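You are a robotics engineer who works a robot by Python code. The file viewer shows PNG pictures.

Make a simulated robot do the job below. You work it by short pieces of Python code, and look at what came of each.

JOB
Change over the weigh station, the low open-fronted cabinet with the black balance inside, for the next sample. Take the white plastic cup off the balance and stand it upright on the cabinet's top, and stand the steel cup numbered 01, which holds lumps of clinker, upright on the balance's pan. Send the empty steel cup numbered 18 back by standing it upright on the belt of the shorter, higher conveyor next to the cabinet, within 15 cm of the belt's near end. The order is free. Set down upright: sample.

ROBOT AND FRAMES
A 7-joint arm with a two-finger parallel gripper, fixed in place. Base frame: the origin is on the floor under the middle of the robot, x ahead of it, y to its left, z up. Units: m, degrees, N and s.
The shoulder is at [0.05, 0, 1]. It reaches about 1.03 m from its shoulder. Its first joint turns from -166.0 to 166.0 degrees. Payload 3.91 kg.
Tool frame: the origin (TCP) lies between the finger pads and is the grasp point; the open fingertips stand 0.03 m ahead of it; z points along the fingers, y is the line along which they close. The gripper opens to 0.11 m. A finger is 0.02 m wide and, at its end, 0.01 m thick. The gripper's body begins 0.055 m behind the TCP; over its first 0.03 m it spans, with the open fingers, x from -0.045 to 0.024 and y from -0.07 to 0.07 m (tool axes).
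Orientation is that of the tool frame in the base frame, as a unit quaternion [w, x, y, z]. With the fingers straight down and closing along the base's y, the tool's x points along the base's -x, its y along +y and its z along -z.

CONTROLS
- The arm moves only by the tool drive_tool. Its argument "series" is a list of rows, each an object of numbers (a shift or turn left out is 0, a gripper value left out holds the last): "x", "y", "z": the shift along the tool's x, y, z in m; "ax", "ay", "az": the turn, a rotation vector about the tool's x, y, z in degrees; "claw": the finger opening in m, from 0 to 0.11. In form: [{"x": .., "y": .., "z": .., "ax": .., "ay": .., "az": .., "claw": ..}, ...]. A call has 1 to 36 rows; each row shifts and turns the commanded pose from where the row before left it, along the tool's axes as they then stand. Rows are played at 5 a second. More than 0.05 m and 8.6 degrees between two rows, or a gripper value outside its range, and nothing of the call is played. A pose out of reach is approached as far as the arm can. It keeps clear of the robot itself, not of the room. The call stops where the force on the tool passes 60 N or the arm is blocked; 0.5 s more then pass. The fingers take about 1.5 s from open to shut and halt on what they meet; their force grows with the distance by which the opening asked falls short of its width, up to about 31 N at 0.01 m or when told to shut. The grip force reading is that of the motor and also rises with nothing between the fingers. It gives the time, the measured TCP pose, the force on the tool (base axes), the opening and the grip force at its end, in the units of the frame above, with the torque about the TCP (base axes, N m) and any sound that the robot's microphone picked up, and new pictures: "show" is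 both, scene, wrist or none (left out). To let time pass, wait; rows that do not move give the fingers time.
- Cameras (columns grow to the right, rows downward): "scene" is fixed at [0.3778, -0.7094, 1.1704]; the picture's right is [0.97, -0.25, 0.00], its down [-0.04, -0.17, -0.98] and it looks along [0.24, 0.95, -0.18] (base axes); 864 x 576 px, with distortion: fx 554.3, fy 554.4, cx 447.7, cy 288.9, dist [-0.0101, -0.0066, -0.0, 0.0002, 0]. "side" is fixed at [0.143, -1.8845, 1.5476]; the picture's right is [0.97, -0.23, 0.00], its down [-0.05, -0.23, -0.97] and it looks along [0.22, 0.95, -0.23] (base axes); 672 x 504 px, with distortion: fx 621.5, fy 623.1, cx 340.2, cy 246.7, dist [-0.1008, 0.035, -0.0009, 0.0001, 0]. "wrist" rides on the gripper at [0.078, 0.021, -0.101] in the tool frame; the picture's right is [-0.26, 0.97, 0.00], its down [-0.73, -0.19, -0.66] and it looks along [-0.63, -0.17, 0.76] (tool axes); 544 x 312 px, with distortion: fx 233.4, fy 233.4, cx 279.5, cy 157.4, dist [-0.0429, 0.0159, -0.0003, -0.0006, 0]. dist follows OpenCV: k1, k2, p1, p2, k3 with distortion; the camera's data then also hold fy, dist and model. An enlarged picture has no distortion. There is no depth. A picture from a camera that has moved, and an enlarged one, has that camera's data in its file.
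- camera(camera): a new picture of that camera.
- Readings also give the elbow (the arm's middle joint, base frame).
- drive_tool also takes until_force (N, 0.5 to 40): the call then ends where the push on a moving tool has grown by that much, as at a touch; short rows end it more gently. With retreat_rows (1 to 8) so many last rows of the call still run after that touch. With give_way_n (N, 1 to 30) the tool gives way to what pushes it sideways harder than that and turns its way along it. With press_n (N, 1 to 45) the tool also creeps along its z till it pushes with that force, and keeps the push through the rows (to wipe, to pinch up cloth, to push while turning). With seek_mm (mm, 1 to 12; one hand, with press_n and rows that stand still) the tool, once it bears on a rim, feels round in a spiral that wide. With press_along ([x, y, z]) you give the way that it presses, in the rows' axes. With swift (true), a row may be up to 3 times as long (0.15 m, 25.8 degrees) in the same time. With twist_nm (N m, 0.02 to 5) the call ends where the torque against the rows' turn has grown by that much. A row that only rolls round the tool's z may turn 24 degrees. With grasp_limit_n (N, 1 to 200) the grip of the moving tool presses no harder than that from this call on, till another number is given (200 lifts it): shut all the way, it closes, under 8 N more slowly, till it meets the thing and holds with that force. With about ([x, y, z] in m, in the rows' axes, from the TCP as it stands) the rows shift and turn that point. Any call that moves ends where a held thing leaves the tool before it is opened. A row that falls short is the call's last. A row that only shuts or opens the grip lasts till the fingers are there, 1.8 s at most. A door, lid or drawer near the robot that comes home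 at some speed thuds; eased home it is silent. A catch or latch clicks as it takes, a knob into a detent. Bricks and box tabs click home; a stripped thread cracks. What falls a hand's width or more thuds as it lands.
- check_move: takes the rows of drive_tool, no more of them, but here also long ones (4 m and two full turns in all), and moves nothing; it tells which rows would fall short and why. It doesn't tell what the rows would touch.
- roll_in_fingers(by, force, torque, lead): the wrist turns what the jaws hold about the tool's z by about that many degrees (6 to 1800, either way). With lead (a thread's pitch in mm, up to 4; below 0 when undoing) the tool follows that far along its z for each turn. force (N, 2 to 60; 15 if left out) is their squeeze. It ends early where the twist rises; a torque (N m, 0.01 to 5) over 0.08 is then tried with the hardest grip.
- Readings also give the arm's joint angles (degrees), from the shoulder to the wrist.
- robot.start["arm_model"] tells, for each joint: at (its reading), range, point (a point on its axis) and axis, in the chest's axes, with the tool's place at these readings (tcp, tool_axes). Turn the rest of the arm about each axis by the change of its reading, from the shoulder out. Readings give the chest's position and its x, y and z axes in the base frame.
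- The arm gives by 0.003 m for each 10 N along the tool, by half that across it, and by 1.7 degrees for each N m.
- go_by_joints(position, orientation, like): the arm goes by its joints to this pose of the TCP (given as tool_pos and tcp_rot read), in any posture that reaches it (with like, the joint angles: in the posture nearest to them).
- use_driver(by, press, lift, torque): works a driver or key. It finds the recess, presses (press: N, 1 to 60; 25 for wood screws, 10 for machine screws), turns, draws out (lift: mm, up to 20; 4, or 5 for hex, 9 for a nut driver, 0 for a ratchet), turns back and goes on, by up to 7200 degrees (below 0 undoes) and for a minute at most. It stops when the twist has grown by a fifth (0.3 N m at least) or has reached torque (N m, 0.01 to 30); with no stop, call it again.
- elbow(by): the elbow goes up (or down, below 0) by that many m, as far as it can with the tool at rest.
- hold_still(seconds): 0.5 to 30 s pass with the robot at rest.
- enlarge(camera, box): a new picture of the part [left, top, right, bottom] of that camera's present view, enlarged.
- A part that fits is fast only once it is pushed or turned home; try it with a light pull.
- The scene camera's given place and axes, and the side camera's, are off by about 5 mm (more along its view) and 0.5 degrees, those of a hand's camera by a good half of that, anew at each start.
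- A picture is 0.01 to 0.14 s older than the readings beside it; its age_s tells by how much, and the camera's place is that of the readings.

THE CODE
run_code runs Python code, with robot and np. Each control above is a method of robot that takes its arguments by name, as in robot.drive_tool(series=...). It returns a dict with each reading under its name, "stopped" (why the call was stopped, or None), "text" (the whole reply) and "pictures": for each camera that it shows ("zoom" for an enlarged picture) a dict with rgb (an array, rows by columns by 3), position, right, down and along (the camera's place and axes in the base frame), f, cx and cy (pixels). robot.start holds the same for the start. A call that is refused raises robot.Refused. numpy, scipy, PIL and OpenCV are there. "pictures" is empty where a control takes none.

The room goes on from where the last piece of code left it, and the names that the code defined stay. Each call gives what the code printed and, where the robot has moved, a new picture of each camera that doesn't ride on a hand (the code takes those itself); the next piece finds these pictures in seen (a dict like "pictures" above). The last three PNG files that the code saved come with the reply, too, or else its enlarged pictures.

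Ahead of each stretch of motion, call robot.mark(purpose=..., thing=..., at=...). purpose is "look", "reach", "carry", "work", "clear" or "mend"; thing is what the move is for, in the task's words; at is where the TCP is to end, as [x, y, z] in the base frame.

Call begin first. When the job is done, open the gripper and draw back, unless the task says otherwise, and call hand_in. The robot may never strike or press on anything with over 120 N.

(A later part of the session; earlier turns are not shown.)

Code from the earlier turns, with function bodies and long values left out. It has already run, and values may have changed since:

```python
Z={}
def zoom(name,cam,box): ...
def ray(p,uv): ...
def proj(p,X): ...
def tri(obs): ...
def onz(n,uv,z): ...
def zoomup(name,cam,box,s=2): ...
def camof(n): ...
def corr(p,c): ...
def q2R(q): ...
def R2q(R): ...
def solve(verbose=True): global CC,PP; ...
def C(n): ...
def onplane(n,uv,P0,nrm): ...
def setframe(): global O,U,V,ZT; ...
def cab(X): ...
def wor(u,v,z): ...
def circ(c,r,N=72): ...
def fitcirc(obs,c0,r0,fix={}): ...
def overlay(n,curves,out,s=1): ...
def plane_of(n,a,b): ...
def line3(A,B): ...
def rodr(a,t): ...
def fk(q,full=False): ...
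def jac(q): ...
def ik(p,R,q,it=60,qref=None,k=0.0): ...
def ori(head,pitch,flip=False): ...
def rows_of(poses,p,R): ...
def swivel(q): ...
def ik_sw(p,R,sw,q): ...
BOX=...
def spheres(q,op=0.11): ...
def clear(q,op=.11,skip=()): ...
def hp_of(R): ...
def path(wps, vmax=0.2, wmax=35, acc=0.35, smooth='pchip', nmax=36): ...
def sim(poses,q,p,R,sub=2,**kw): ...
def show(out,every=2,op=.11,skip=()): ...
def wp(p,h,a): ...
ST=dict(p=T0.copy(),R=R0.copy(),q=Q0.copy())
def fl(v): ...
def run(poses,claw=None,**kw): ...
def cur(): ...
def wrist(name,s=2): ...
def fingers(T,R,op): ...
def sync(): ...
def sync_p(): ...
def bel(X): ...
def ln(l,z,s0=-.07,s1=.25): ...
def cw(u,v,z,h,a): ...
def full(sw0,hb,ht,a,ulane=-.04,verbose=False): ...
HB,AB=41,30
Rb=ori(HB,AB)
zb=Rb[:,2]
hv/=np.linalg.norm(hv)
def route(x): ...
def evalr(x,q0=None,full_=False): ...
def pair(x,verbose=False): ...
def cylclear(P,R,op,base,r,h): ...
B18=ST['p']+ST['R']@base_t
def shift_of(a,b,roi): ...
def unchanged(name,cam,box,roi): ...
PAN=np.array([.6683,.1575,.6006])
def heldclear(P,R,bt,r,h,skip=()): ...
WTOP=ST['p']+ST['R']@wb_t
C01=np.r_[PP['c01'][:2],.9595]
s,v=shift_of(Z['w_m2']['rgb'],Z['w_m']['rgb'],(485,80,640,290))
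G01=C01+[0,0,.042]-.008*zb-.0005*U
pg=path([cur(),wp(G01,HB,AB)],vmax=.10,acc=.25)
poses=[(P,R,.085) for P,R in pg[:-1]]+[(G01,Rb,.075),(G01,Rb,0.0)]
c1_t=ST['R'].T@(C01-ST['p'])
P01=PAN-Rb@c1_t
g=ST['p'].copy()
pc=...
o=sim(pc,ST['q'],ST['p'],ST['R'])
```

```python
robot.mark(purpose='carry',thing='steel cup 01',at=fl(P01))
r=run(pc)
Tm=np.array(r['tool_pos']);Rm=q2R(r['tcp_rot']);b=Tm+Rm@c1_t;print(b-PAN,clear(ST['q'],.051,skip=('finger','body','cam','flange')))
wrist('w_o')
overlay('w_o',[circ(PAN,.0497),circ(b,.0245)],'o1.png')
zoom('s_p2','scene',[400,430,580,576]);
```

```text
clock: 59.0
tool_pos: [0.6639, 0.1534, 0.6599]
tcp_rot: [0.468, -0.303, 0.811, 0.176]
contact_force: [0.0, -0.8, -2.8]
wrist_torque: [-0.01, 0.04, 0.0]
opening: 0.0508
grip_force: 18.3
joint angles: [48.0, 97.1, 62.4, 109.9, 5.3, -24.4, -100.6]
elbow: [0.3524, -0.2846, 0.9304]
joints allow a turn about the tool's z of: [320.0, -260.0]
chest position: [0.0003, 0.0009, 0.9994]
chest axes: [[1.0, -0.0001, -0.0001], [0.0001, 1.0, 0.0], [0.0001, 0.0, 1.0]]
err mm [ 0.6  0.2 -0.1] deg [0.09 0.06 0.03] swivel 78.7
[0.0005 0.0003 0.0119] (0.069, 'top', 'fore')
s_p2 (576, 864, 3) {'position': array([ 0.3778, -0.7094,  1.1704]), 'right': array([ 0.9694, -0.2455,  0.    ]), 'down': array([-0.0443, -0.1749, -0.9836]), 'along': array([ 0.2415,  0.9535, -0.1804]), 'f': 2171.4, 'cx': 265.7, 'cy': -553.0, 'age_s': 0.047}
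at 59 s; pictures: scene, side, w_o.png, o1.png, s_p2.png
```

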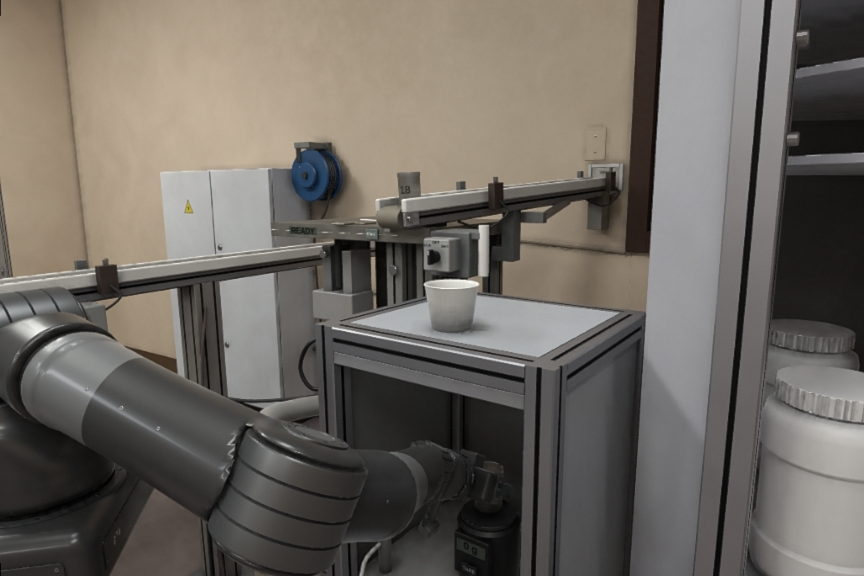

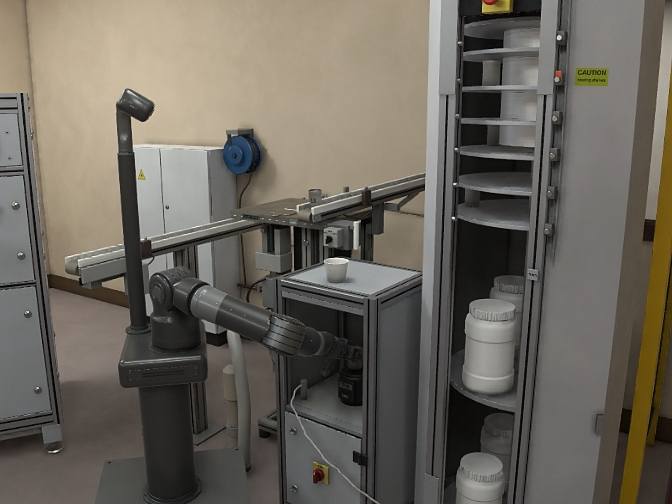

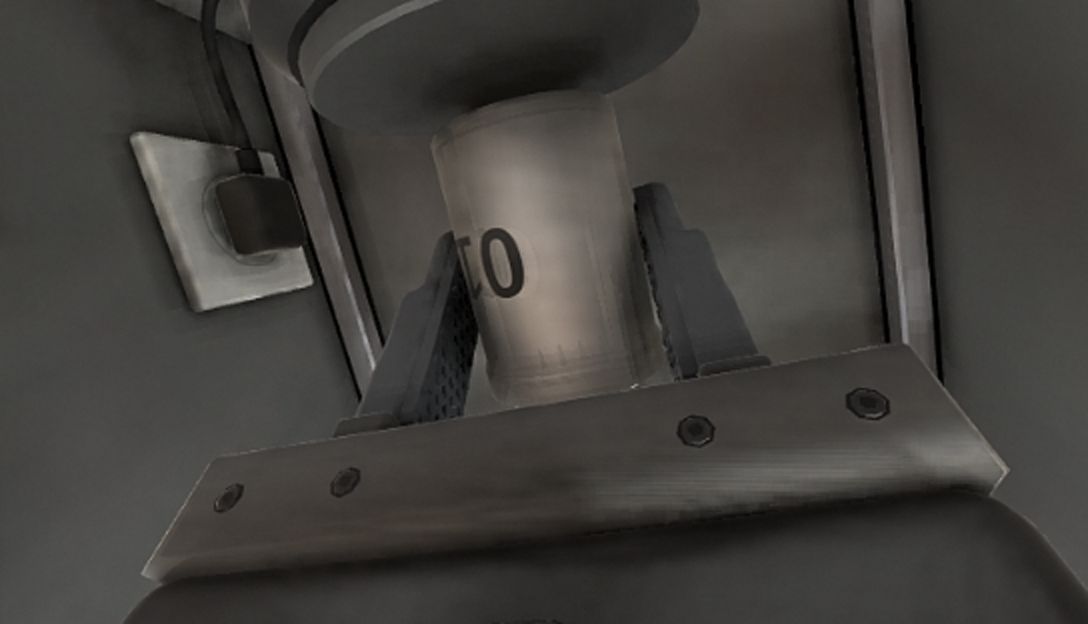

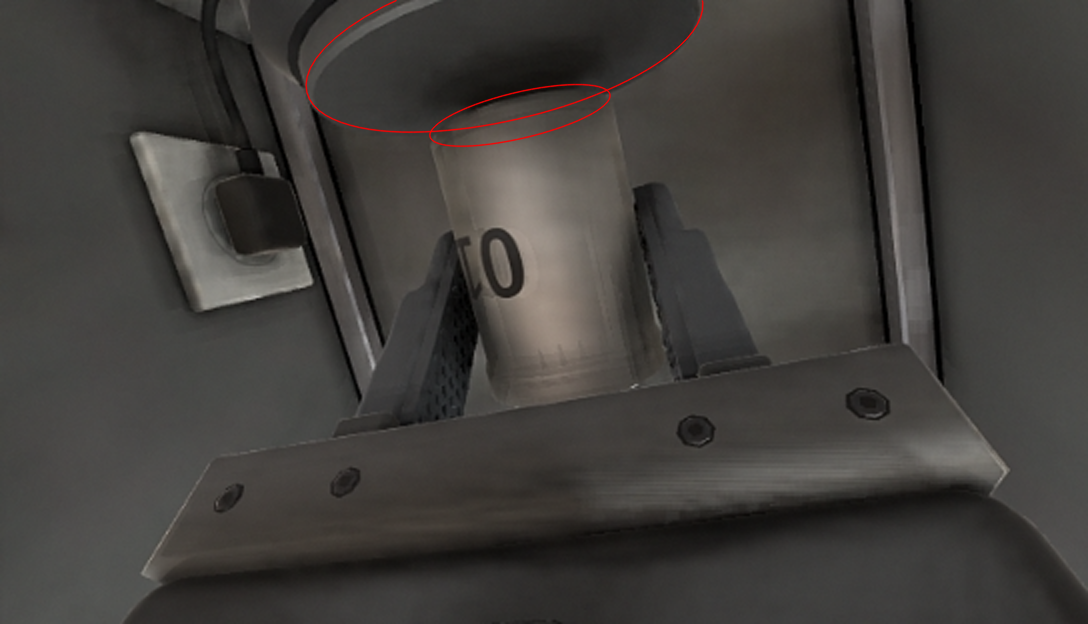

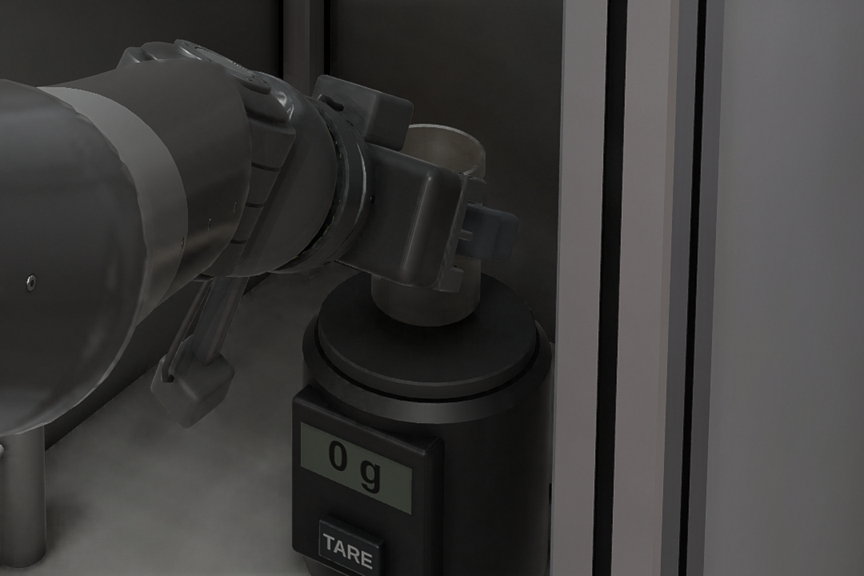

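```python
sync()
g=ST['p'].copy();Rn=ST['R'].copy()
zs=[-.004,-.0075,-.0095]+list(np.arange(-.0105,-.0181,-.001))
r=run([(g+[0,0,z],Rn) for z in zs],until_force=3)
Tm=np.array(r['tool_pos']);Rm=q2R(r['tcp_rot']);b=Tm+Rm@c1_t;print(b-PAN)
wrist('w_p')
zoom('s_p3','scene',[400,430,580,576]);
```

```text
clock: 60.9
tool_pos: [0.6624, 0.1515, 0.6494]
tcp_rot: [0.468, -0.303, 0.811, 0.176]
contact_force: [0.0, -1.4, -2.2]
wrist_torque: [-0.05, 0.02, 0.01]
opening: 0.0508
grip_force: 18.4
joint angles: [48.0, 98.3, 61.9, 109.0, 4.1, -24.2, -100.5]
elbow: [0.354, -0.2831, 0.9213]
joints allow a turn about the tool's z of: [320.0, -260.0]
chest position: [0.0003, 0.0009, 0.9994]
chest axes: [[1.0, -0.0001, -0.0001], [0.0001, 1.0, 0.0], [0.0001, 0.0, 1.0]]
stopped in row 7: the force on the tool changed by as much as was asked; the commanded pose now lies on the row's line, as far along as the tool got
err mm [-1.5 -1.9  7. ] deg [0. 0. 0.] swivel 79.2
[-0.001  -0.0016  0.0014]
s_p3 (576, 864, 3) {'position': array([ 0.3778, -0.7094,  1.1704]), 'right': array([ 0.9694, -0.2455,  0.    ]), 'down': array([-0.0443, -0.1749, -0.9836]), 'along': array([ 0.2415,  0.9535, -0.1804]), 'f': 2171.4, 'cx': 265.7, 'cy': -553.0, 'age_s': 0.05}
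at 61 s; pictures: scene, side, w_p.png, s_p3.png
```

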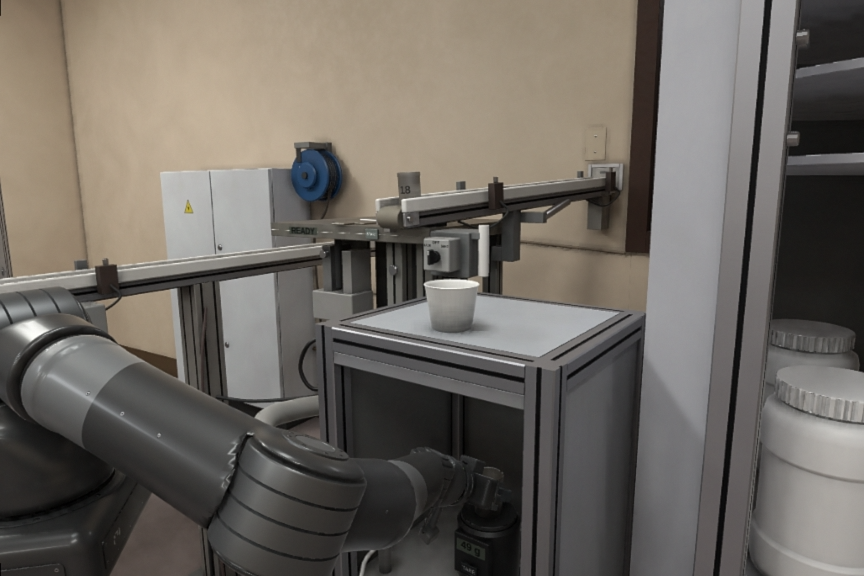

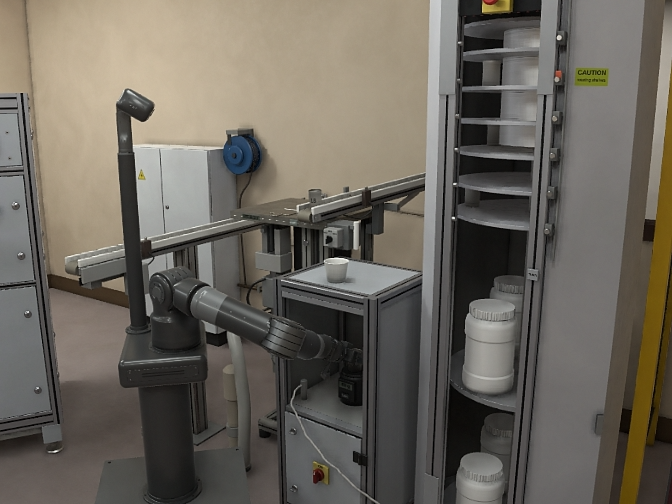

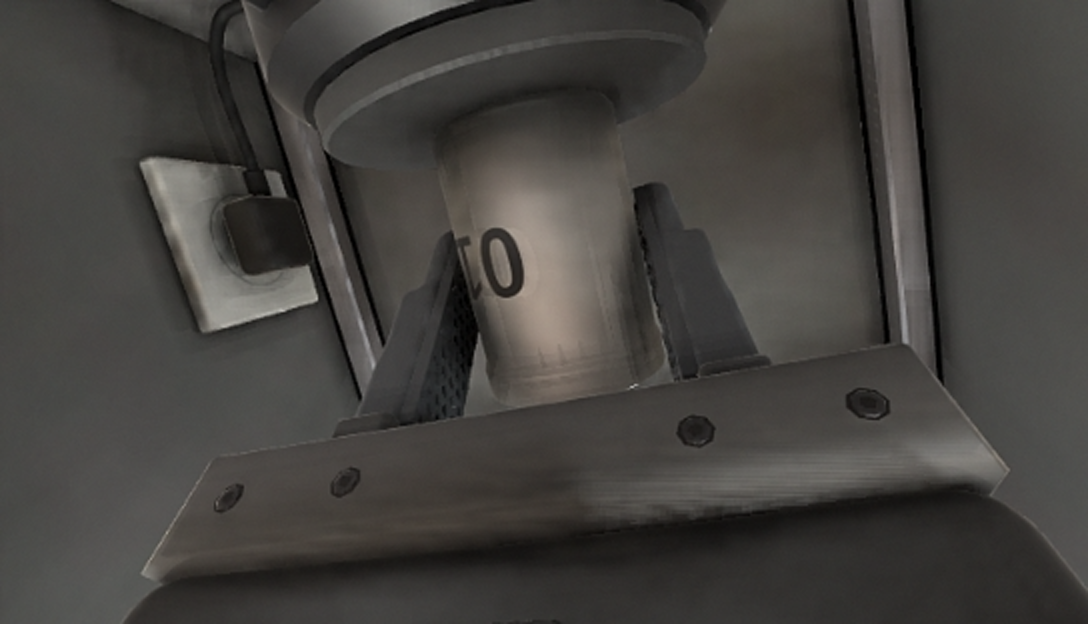

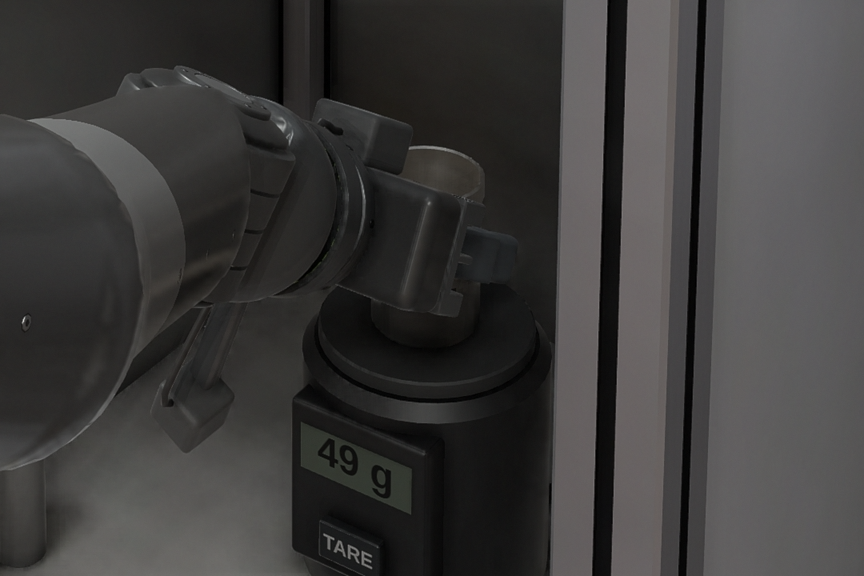

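```python
sync()
g=ST['p'].copy();B01=g+ST['R']@c1_t
ENDW=cw(-.025,-.10,.74,HB,AB)
pr=path([cur(),wp(g-.07*hv+[0,0,.018],HB,AB),cw(-.008,-.01,.70,HB,AB),ENDW],vmax=.15,acc=.25)
cl=np.interp(np.arange(len(pr)),[0,3],[.09,.11])
o=sim(pr,ST['q'],ST['p'],ST['R'])
print(min(clear(q) for q,e in o),min(cylclear(P,R,.09,B01,.026,.071) for P,R in pr))
robot.mark(purpose='clear',thing='steel cup 01',at=fl(ENDW[:3]))
r=run([(g,ST['R'],.09)]+[(P,R,c) for (P,R),c in zip(pr,cl)])
wrist('w_q')
zoom('s_p4','scene',[400,430,580,576])
zoom('s_fin','scene',[350,160,650,360]);
```

```text
(0.026, 'bal', 'finger') 0.018861880698822008
clock: 64.8
tool_pos: [0.4873, -0.0279, 0.7392]
tcp_rot: [0.468, -0.303, 0.811, 0.176]
contact_force: [0.1, 0.3, 0.1]
wrist_torque: [-0.01, 0.01, 0.0]
opening: 0.11
grip_force: 0.1
joint angles: [84.4, 82.4, 58.1, 137.7, -1.6, -13.5, -100.8]
elbow: [0.1244, -0.4147, 1.0326]
joints allow a turn about the tool's z of: [350.0, -160.0]
chest position: [0.0002, 0.0009, 0.9994]
chest axes: [[1.0, -0.0001, 0.0], [0.0001, 1.0, 0.0], [0.0, 0.0, 1.0]]
err mm [ 1.7  1.  -0.8] deg [0.09 0.06 0.03] swivel 68.3
s_p4 (576, 864, 3) {'position': array([ 0.3778, -0.7094,  1.1704]), 'right': array([ 0.9694, -0.2455,  0.    ]), 'down': array([-0.0443, -0.1749, -0.9836]), 'along': array([ 0.2415,  0.9535, -0.1804]), 'f': 2171.4, 'cx': 265.7, 'cy': -553.0, 'age_s': 0.03}
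s_fin (576, 864, 3) {'position': array([ 0.3778, -0.7094,  1.1704]), 'right': array([ 0.9694, -0.2455,  0.    ]), 'down': array([-0.0443, -0.1749, -0.9836]), 'along': array([ 0.2415,  0.9535, -0.1804]), 'f': 1593.8, 'cx': 281.0, 'cy': 371.2, 'age_s': 0.03}
at 65 s; pictures: scene, side, w_q.png, s_p4.png, s_fin.png
```

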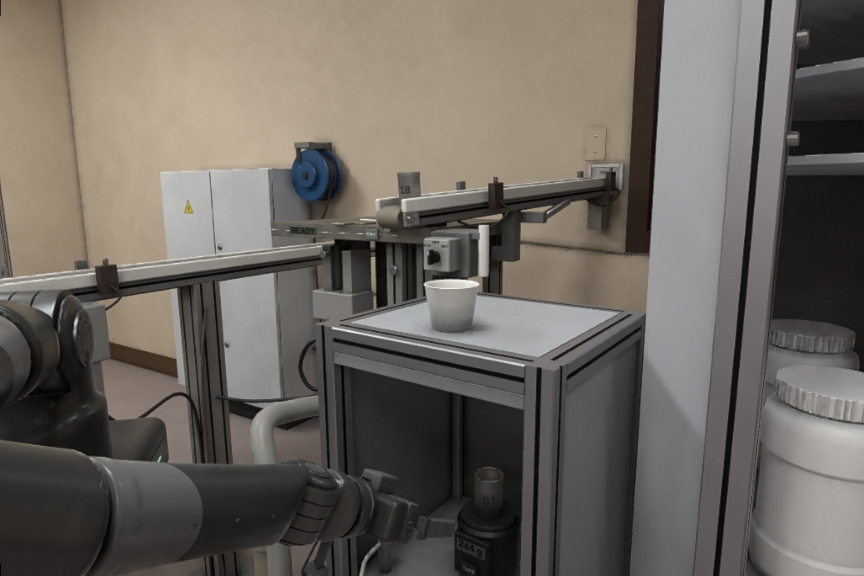

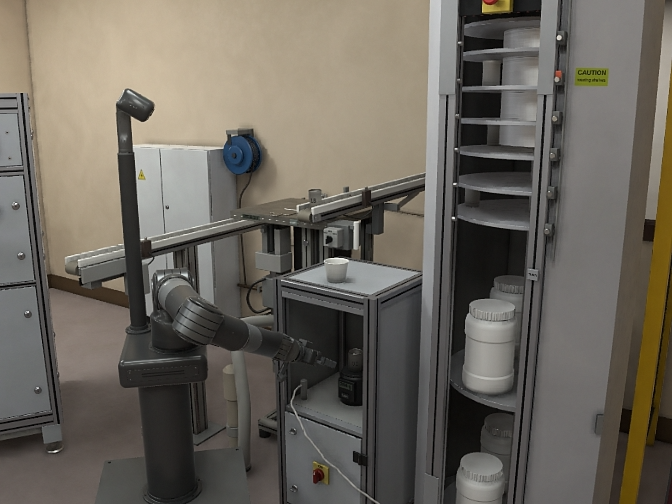

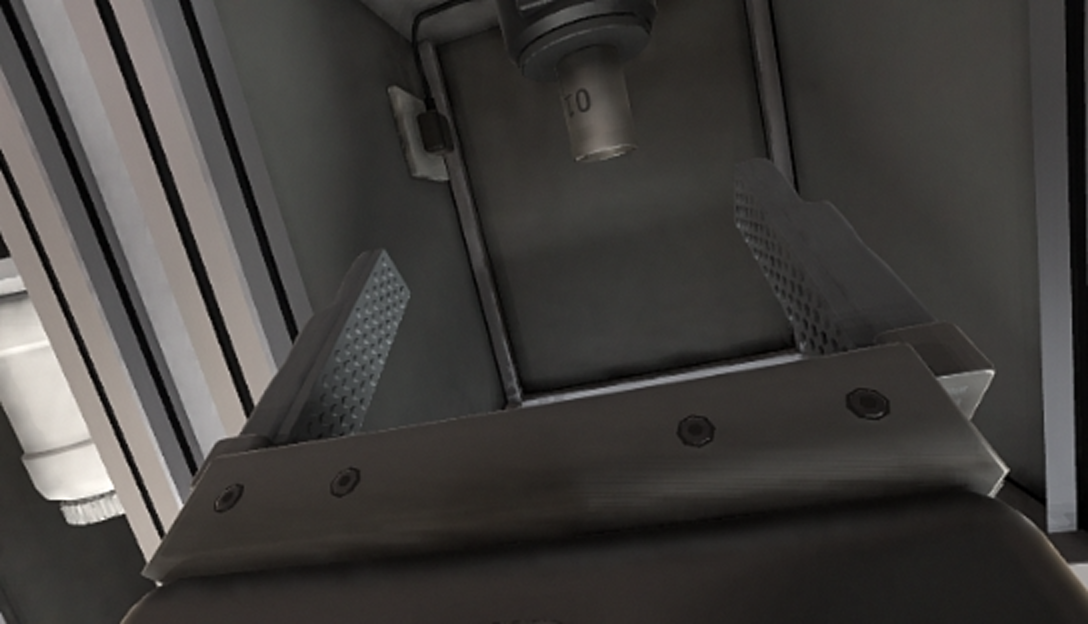

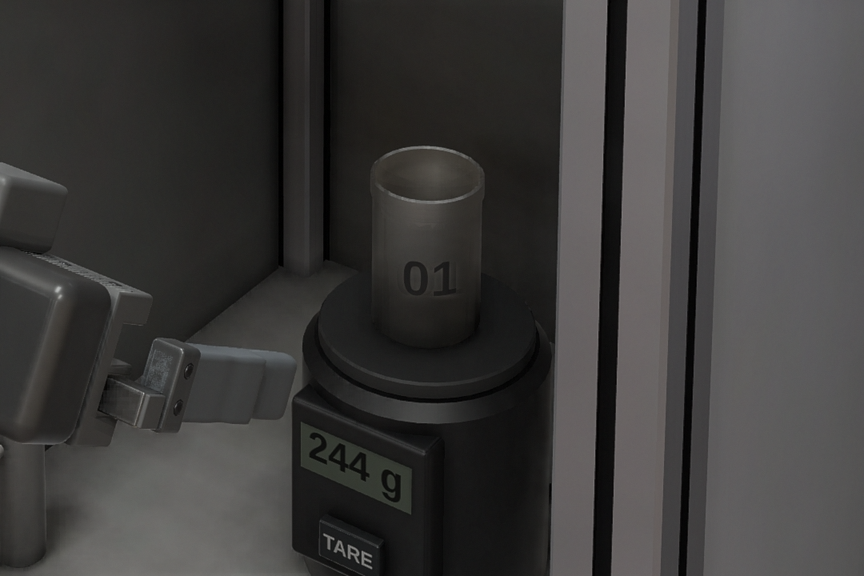

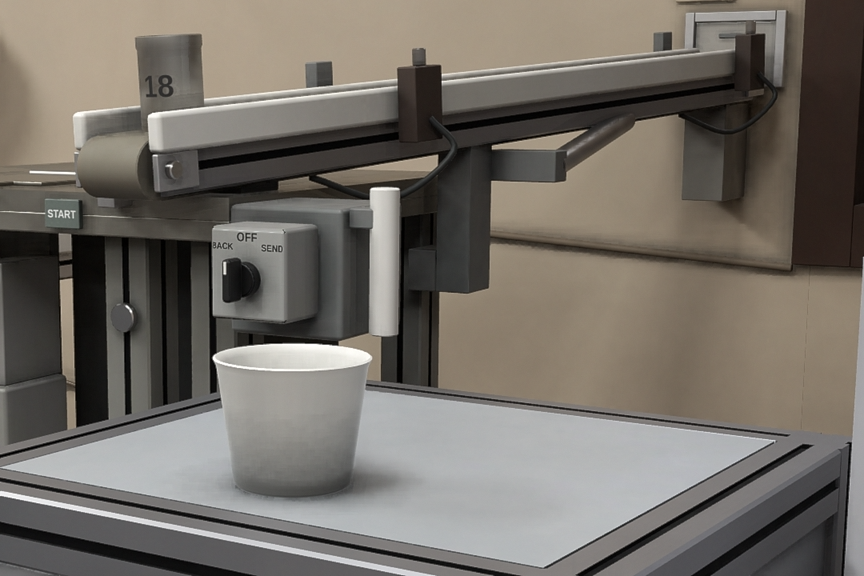

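```python
print(unchanged('s_h3','scene',[364,140,508,236],(190,180,345,340)))
h2=np.array([np.cos(np.radians(35.3)),np.sin(np.radians(35.3)),0])
print('cup 18 centre from belt end (m):',(B18-PP['axle'])@h2+.025)
print('cup 01 off pan centre (m):',np.linalg.norm((B01-PAN)[:2]))
zoom('d_fin','side',[270,290,420,440]);
```

```text
shift (0, 0) 0.998
True
cup 18 centre from belt end (m): 0.07821057530724458
cup 01 off pan centre (m): 0.0018745689526389793
d_fin (506, 672, 3) {'position': array([ 0.143 , -1.8845,  1.5476]), 'right': array([ 0.9743, -0.2251,  0.    ]), 'down': array([-0.0524, -0.2268, -0.9725]), 'along': array([ 0.2189,  0.9476, -0.2328]), 'f': 2067.8, 'cx': 319.7, 'cy': -143.9, 'age_s': 0.045}
at 65 s; pictures: d_fin.png
```

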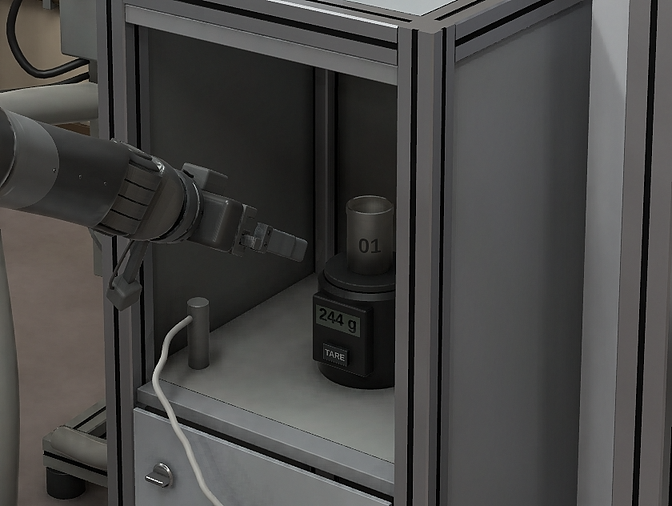

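Request:
hand_in()

```text
Handed in.
```

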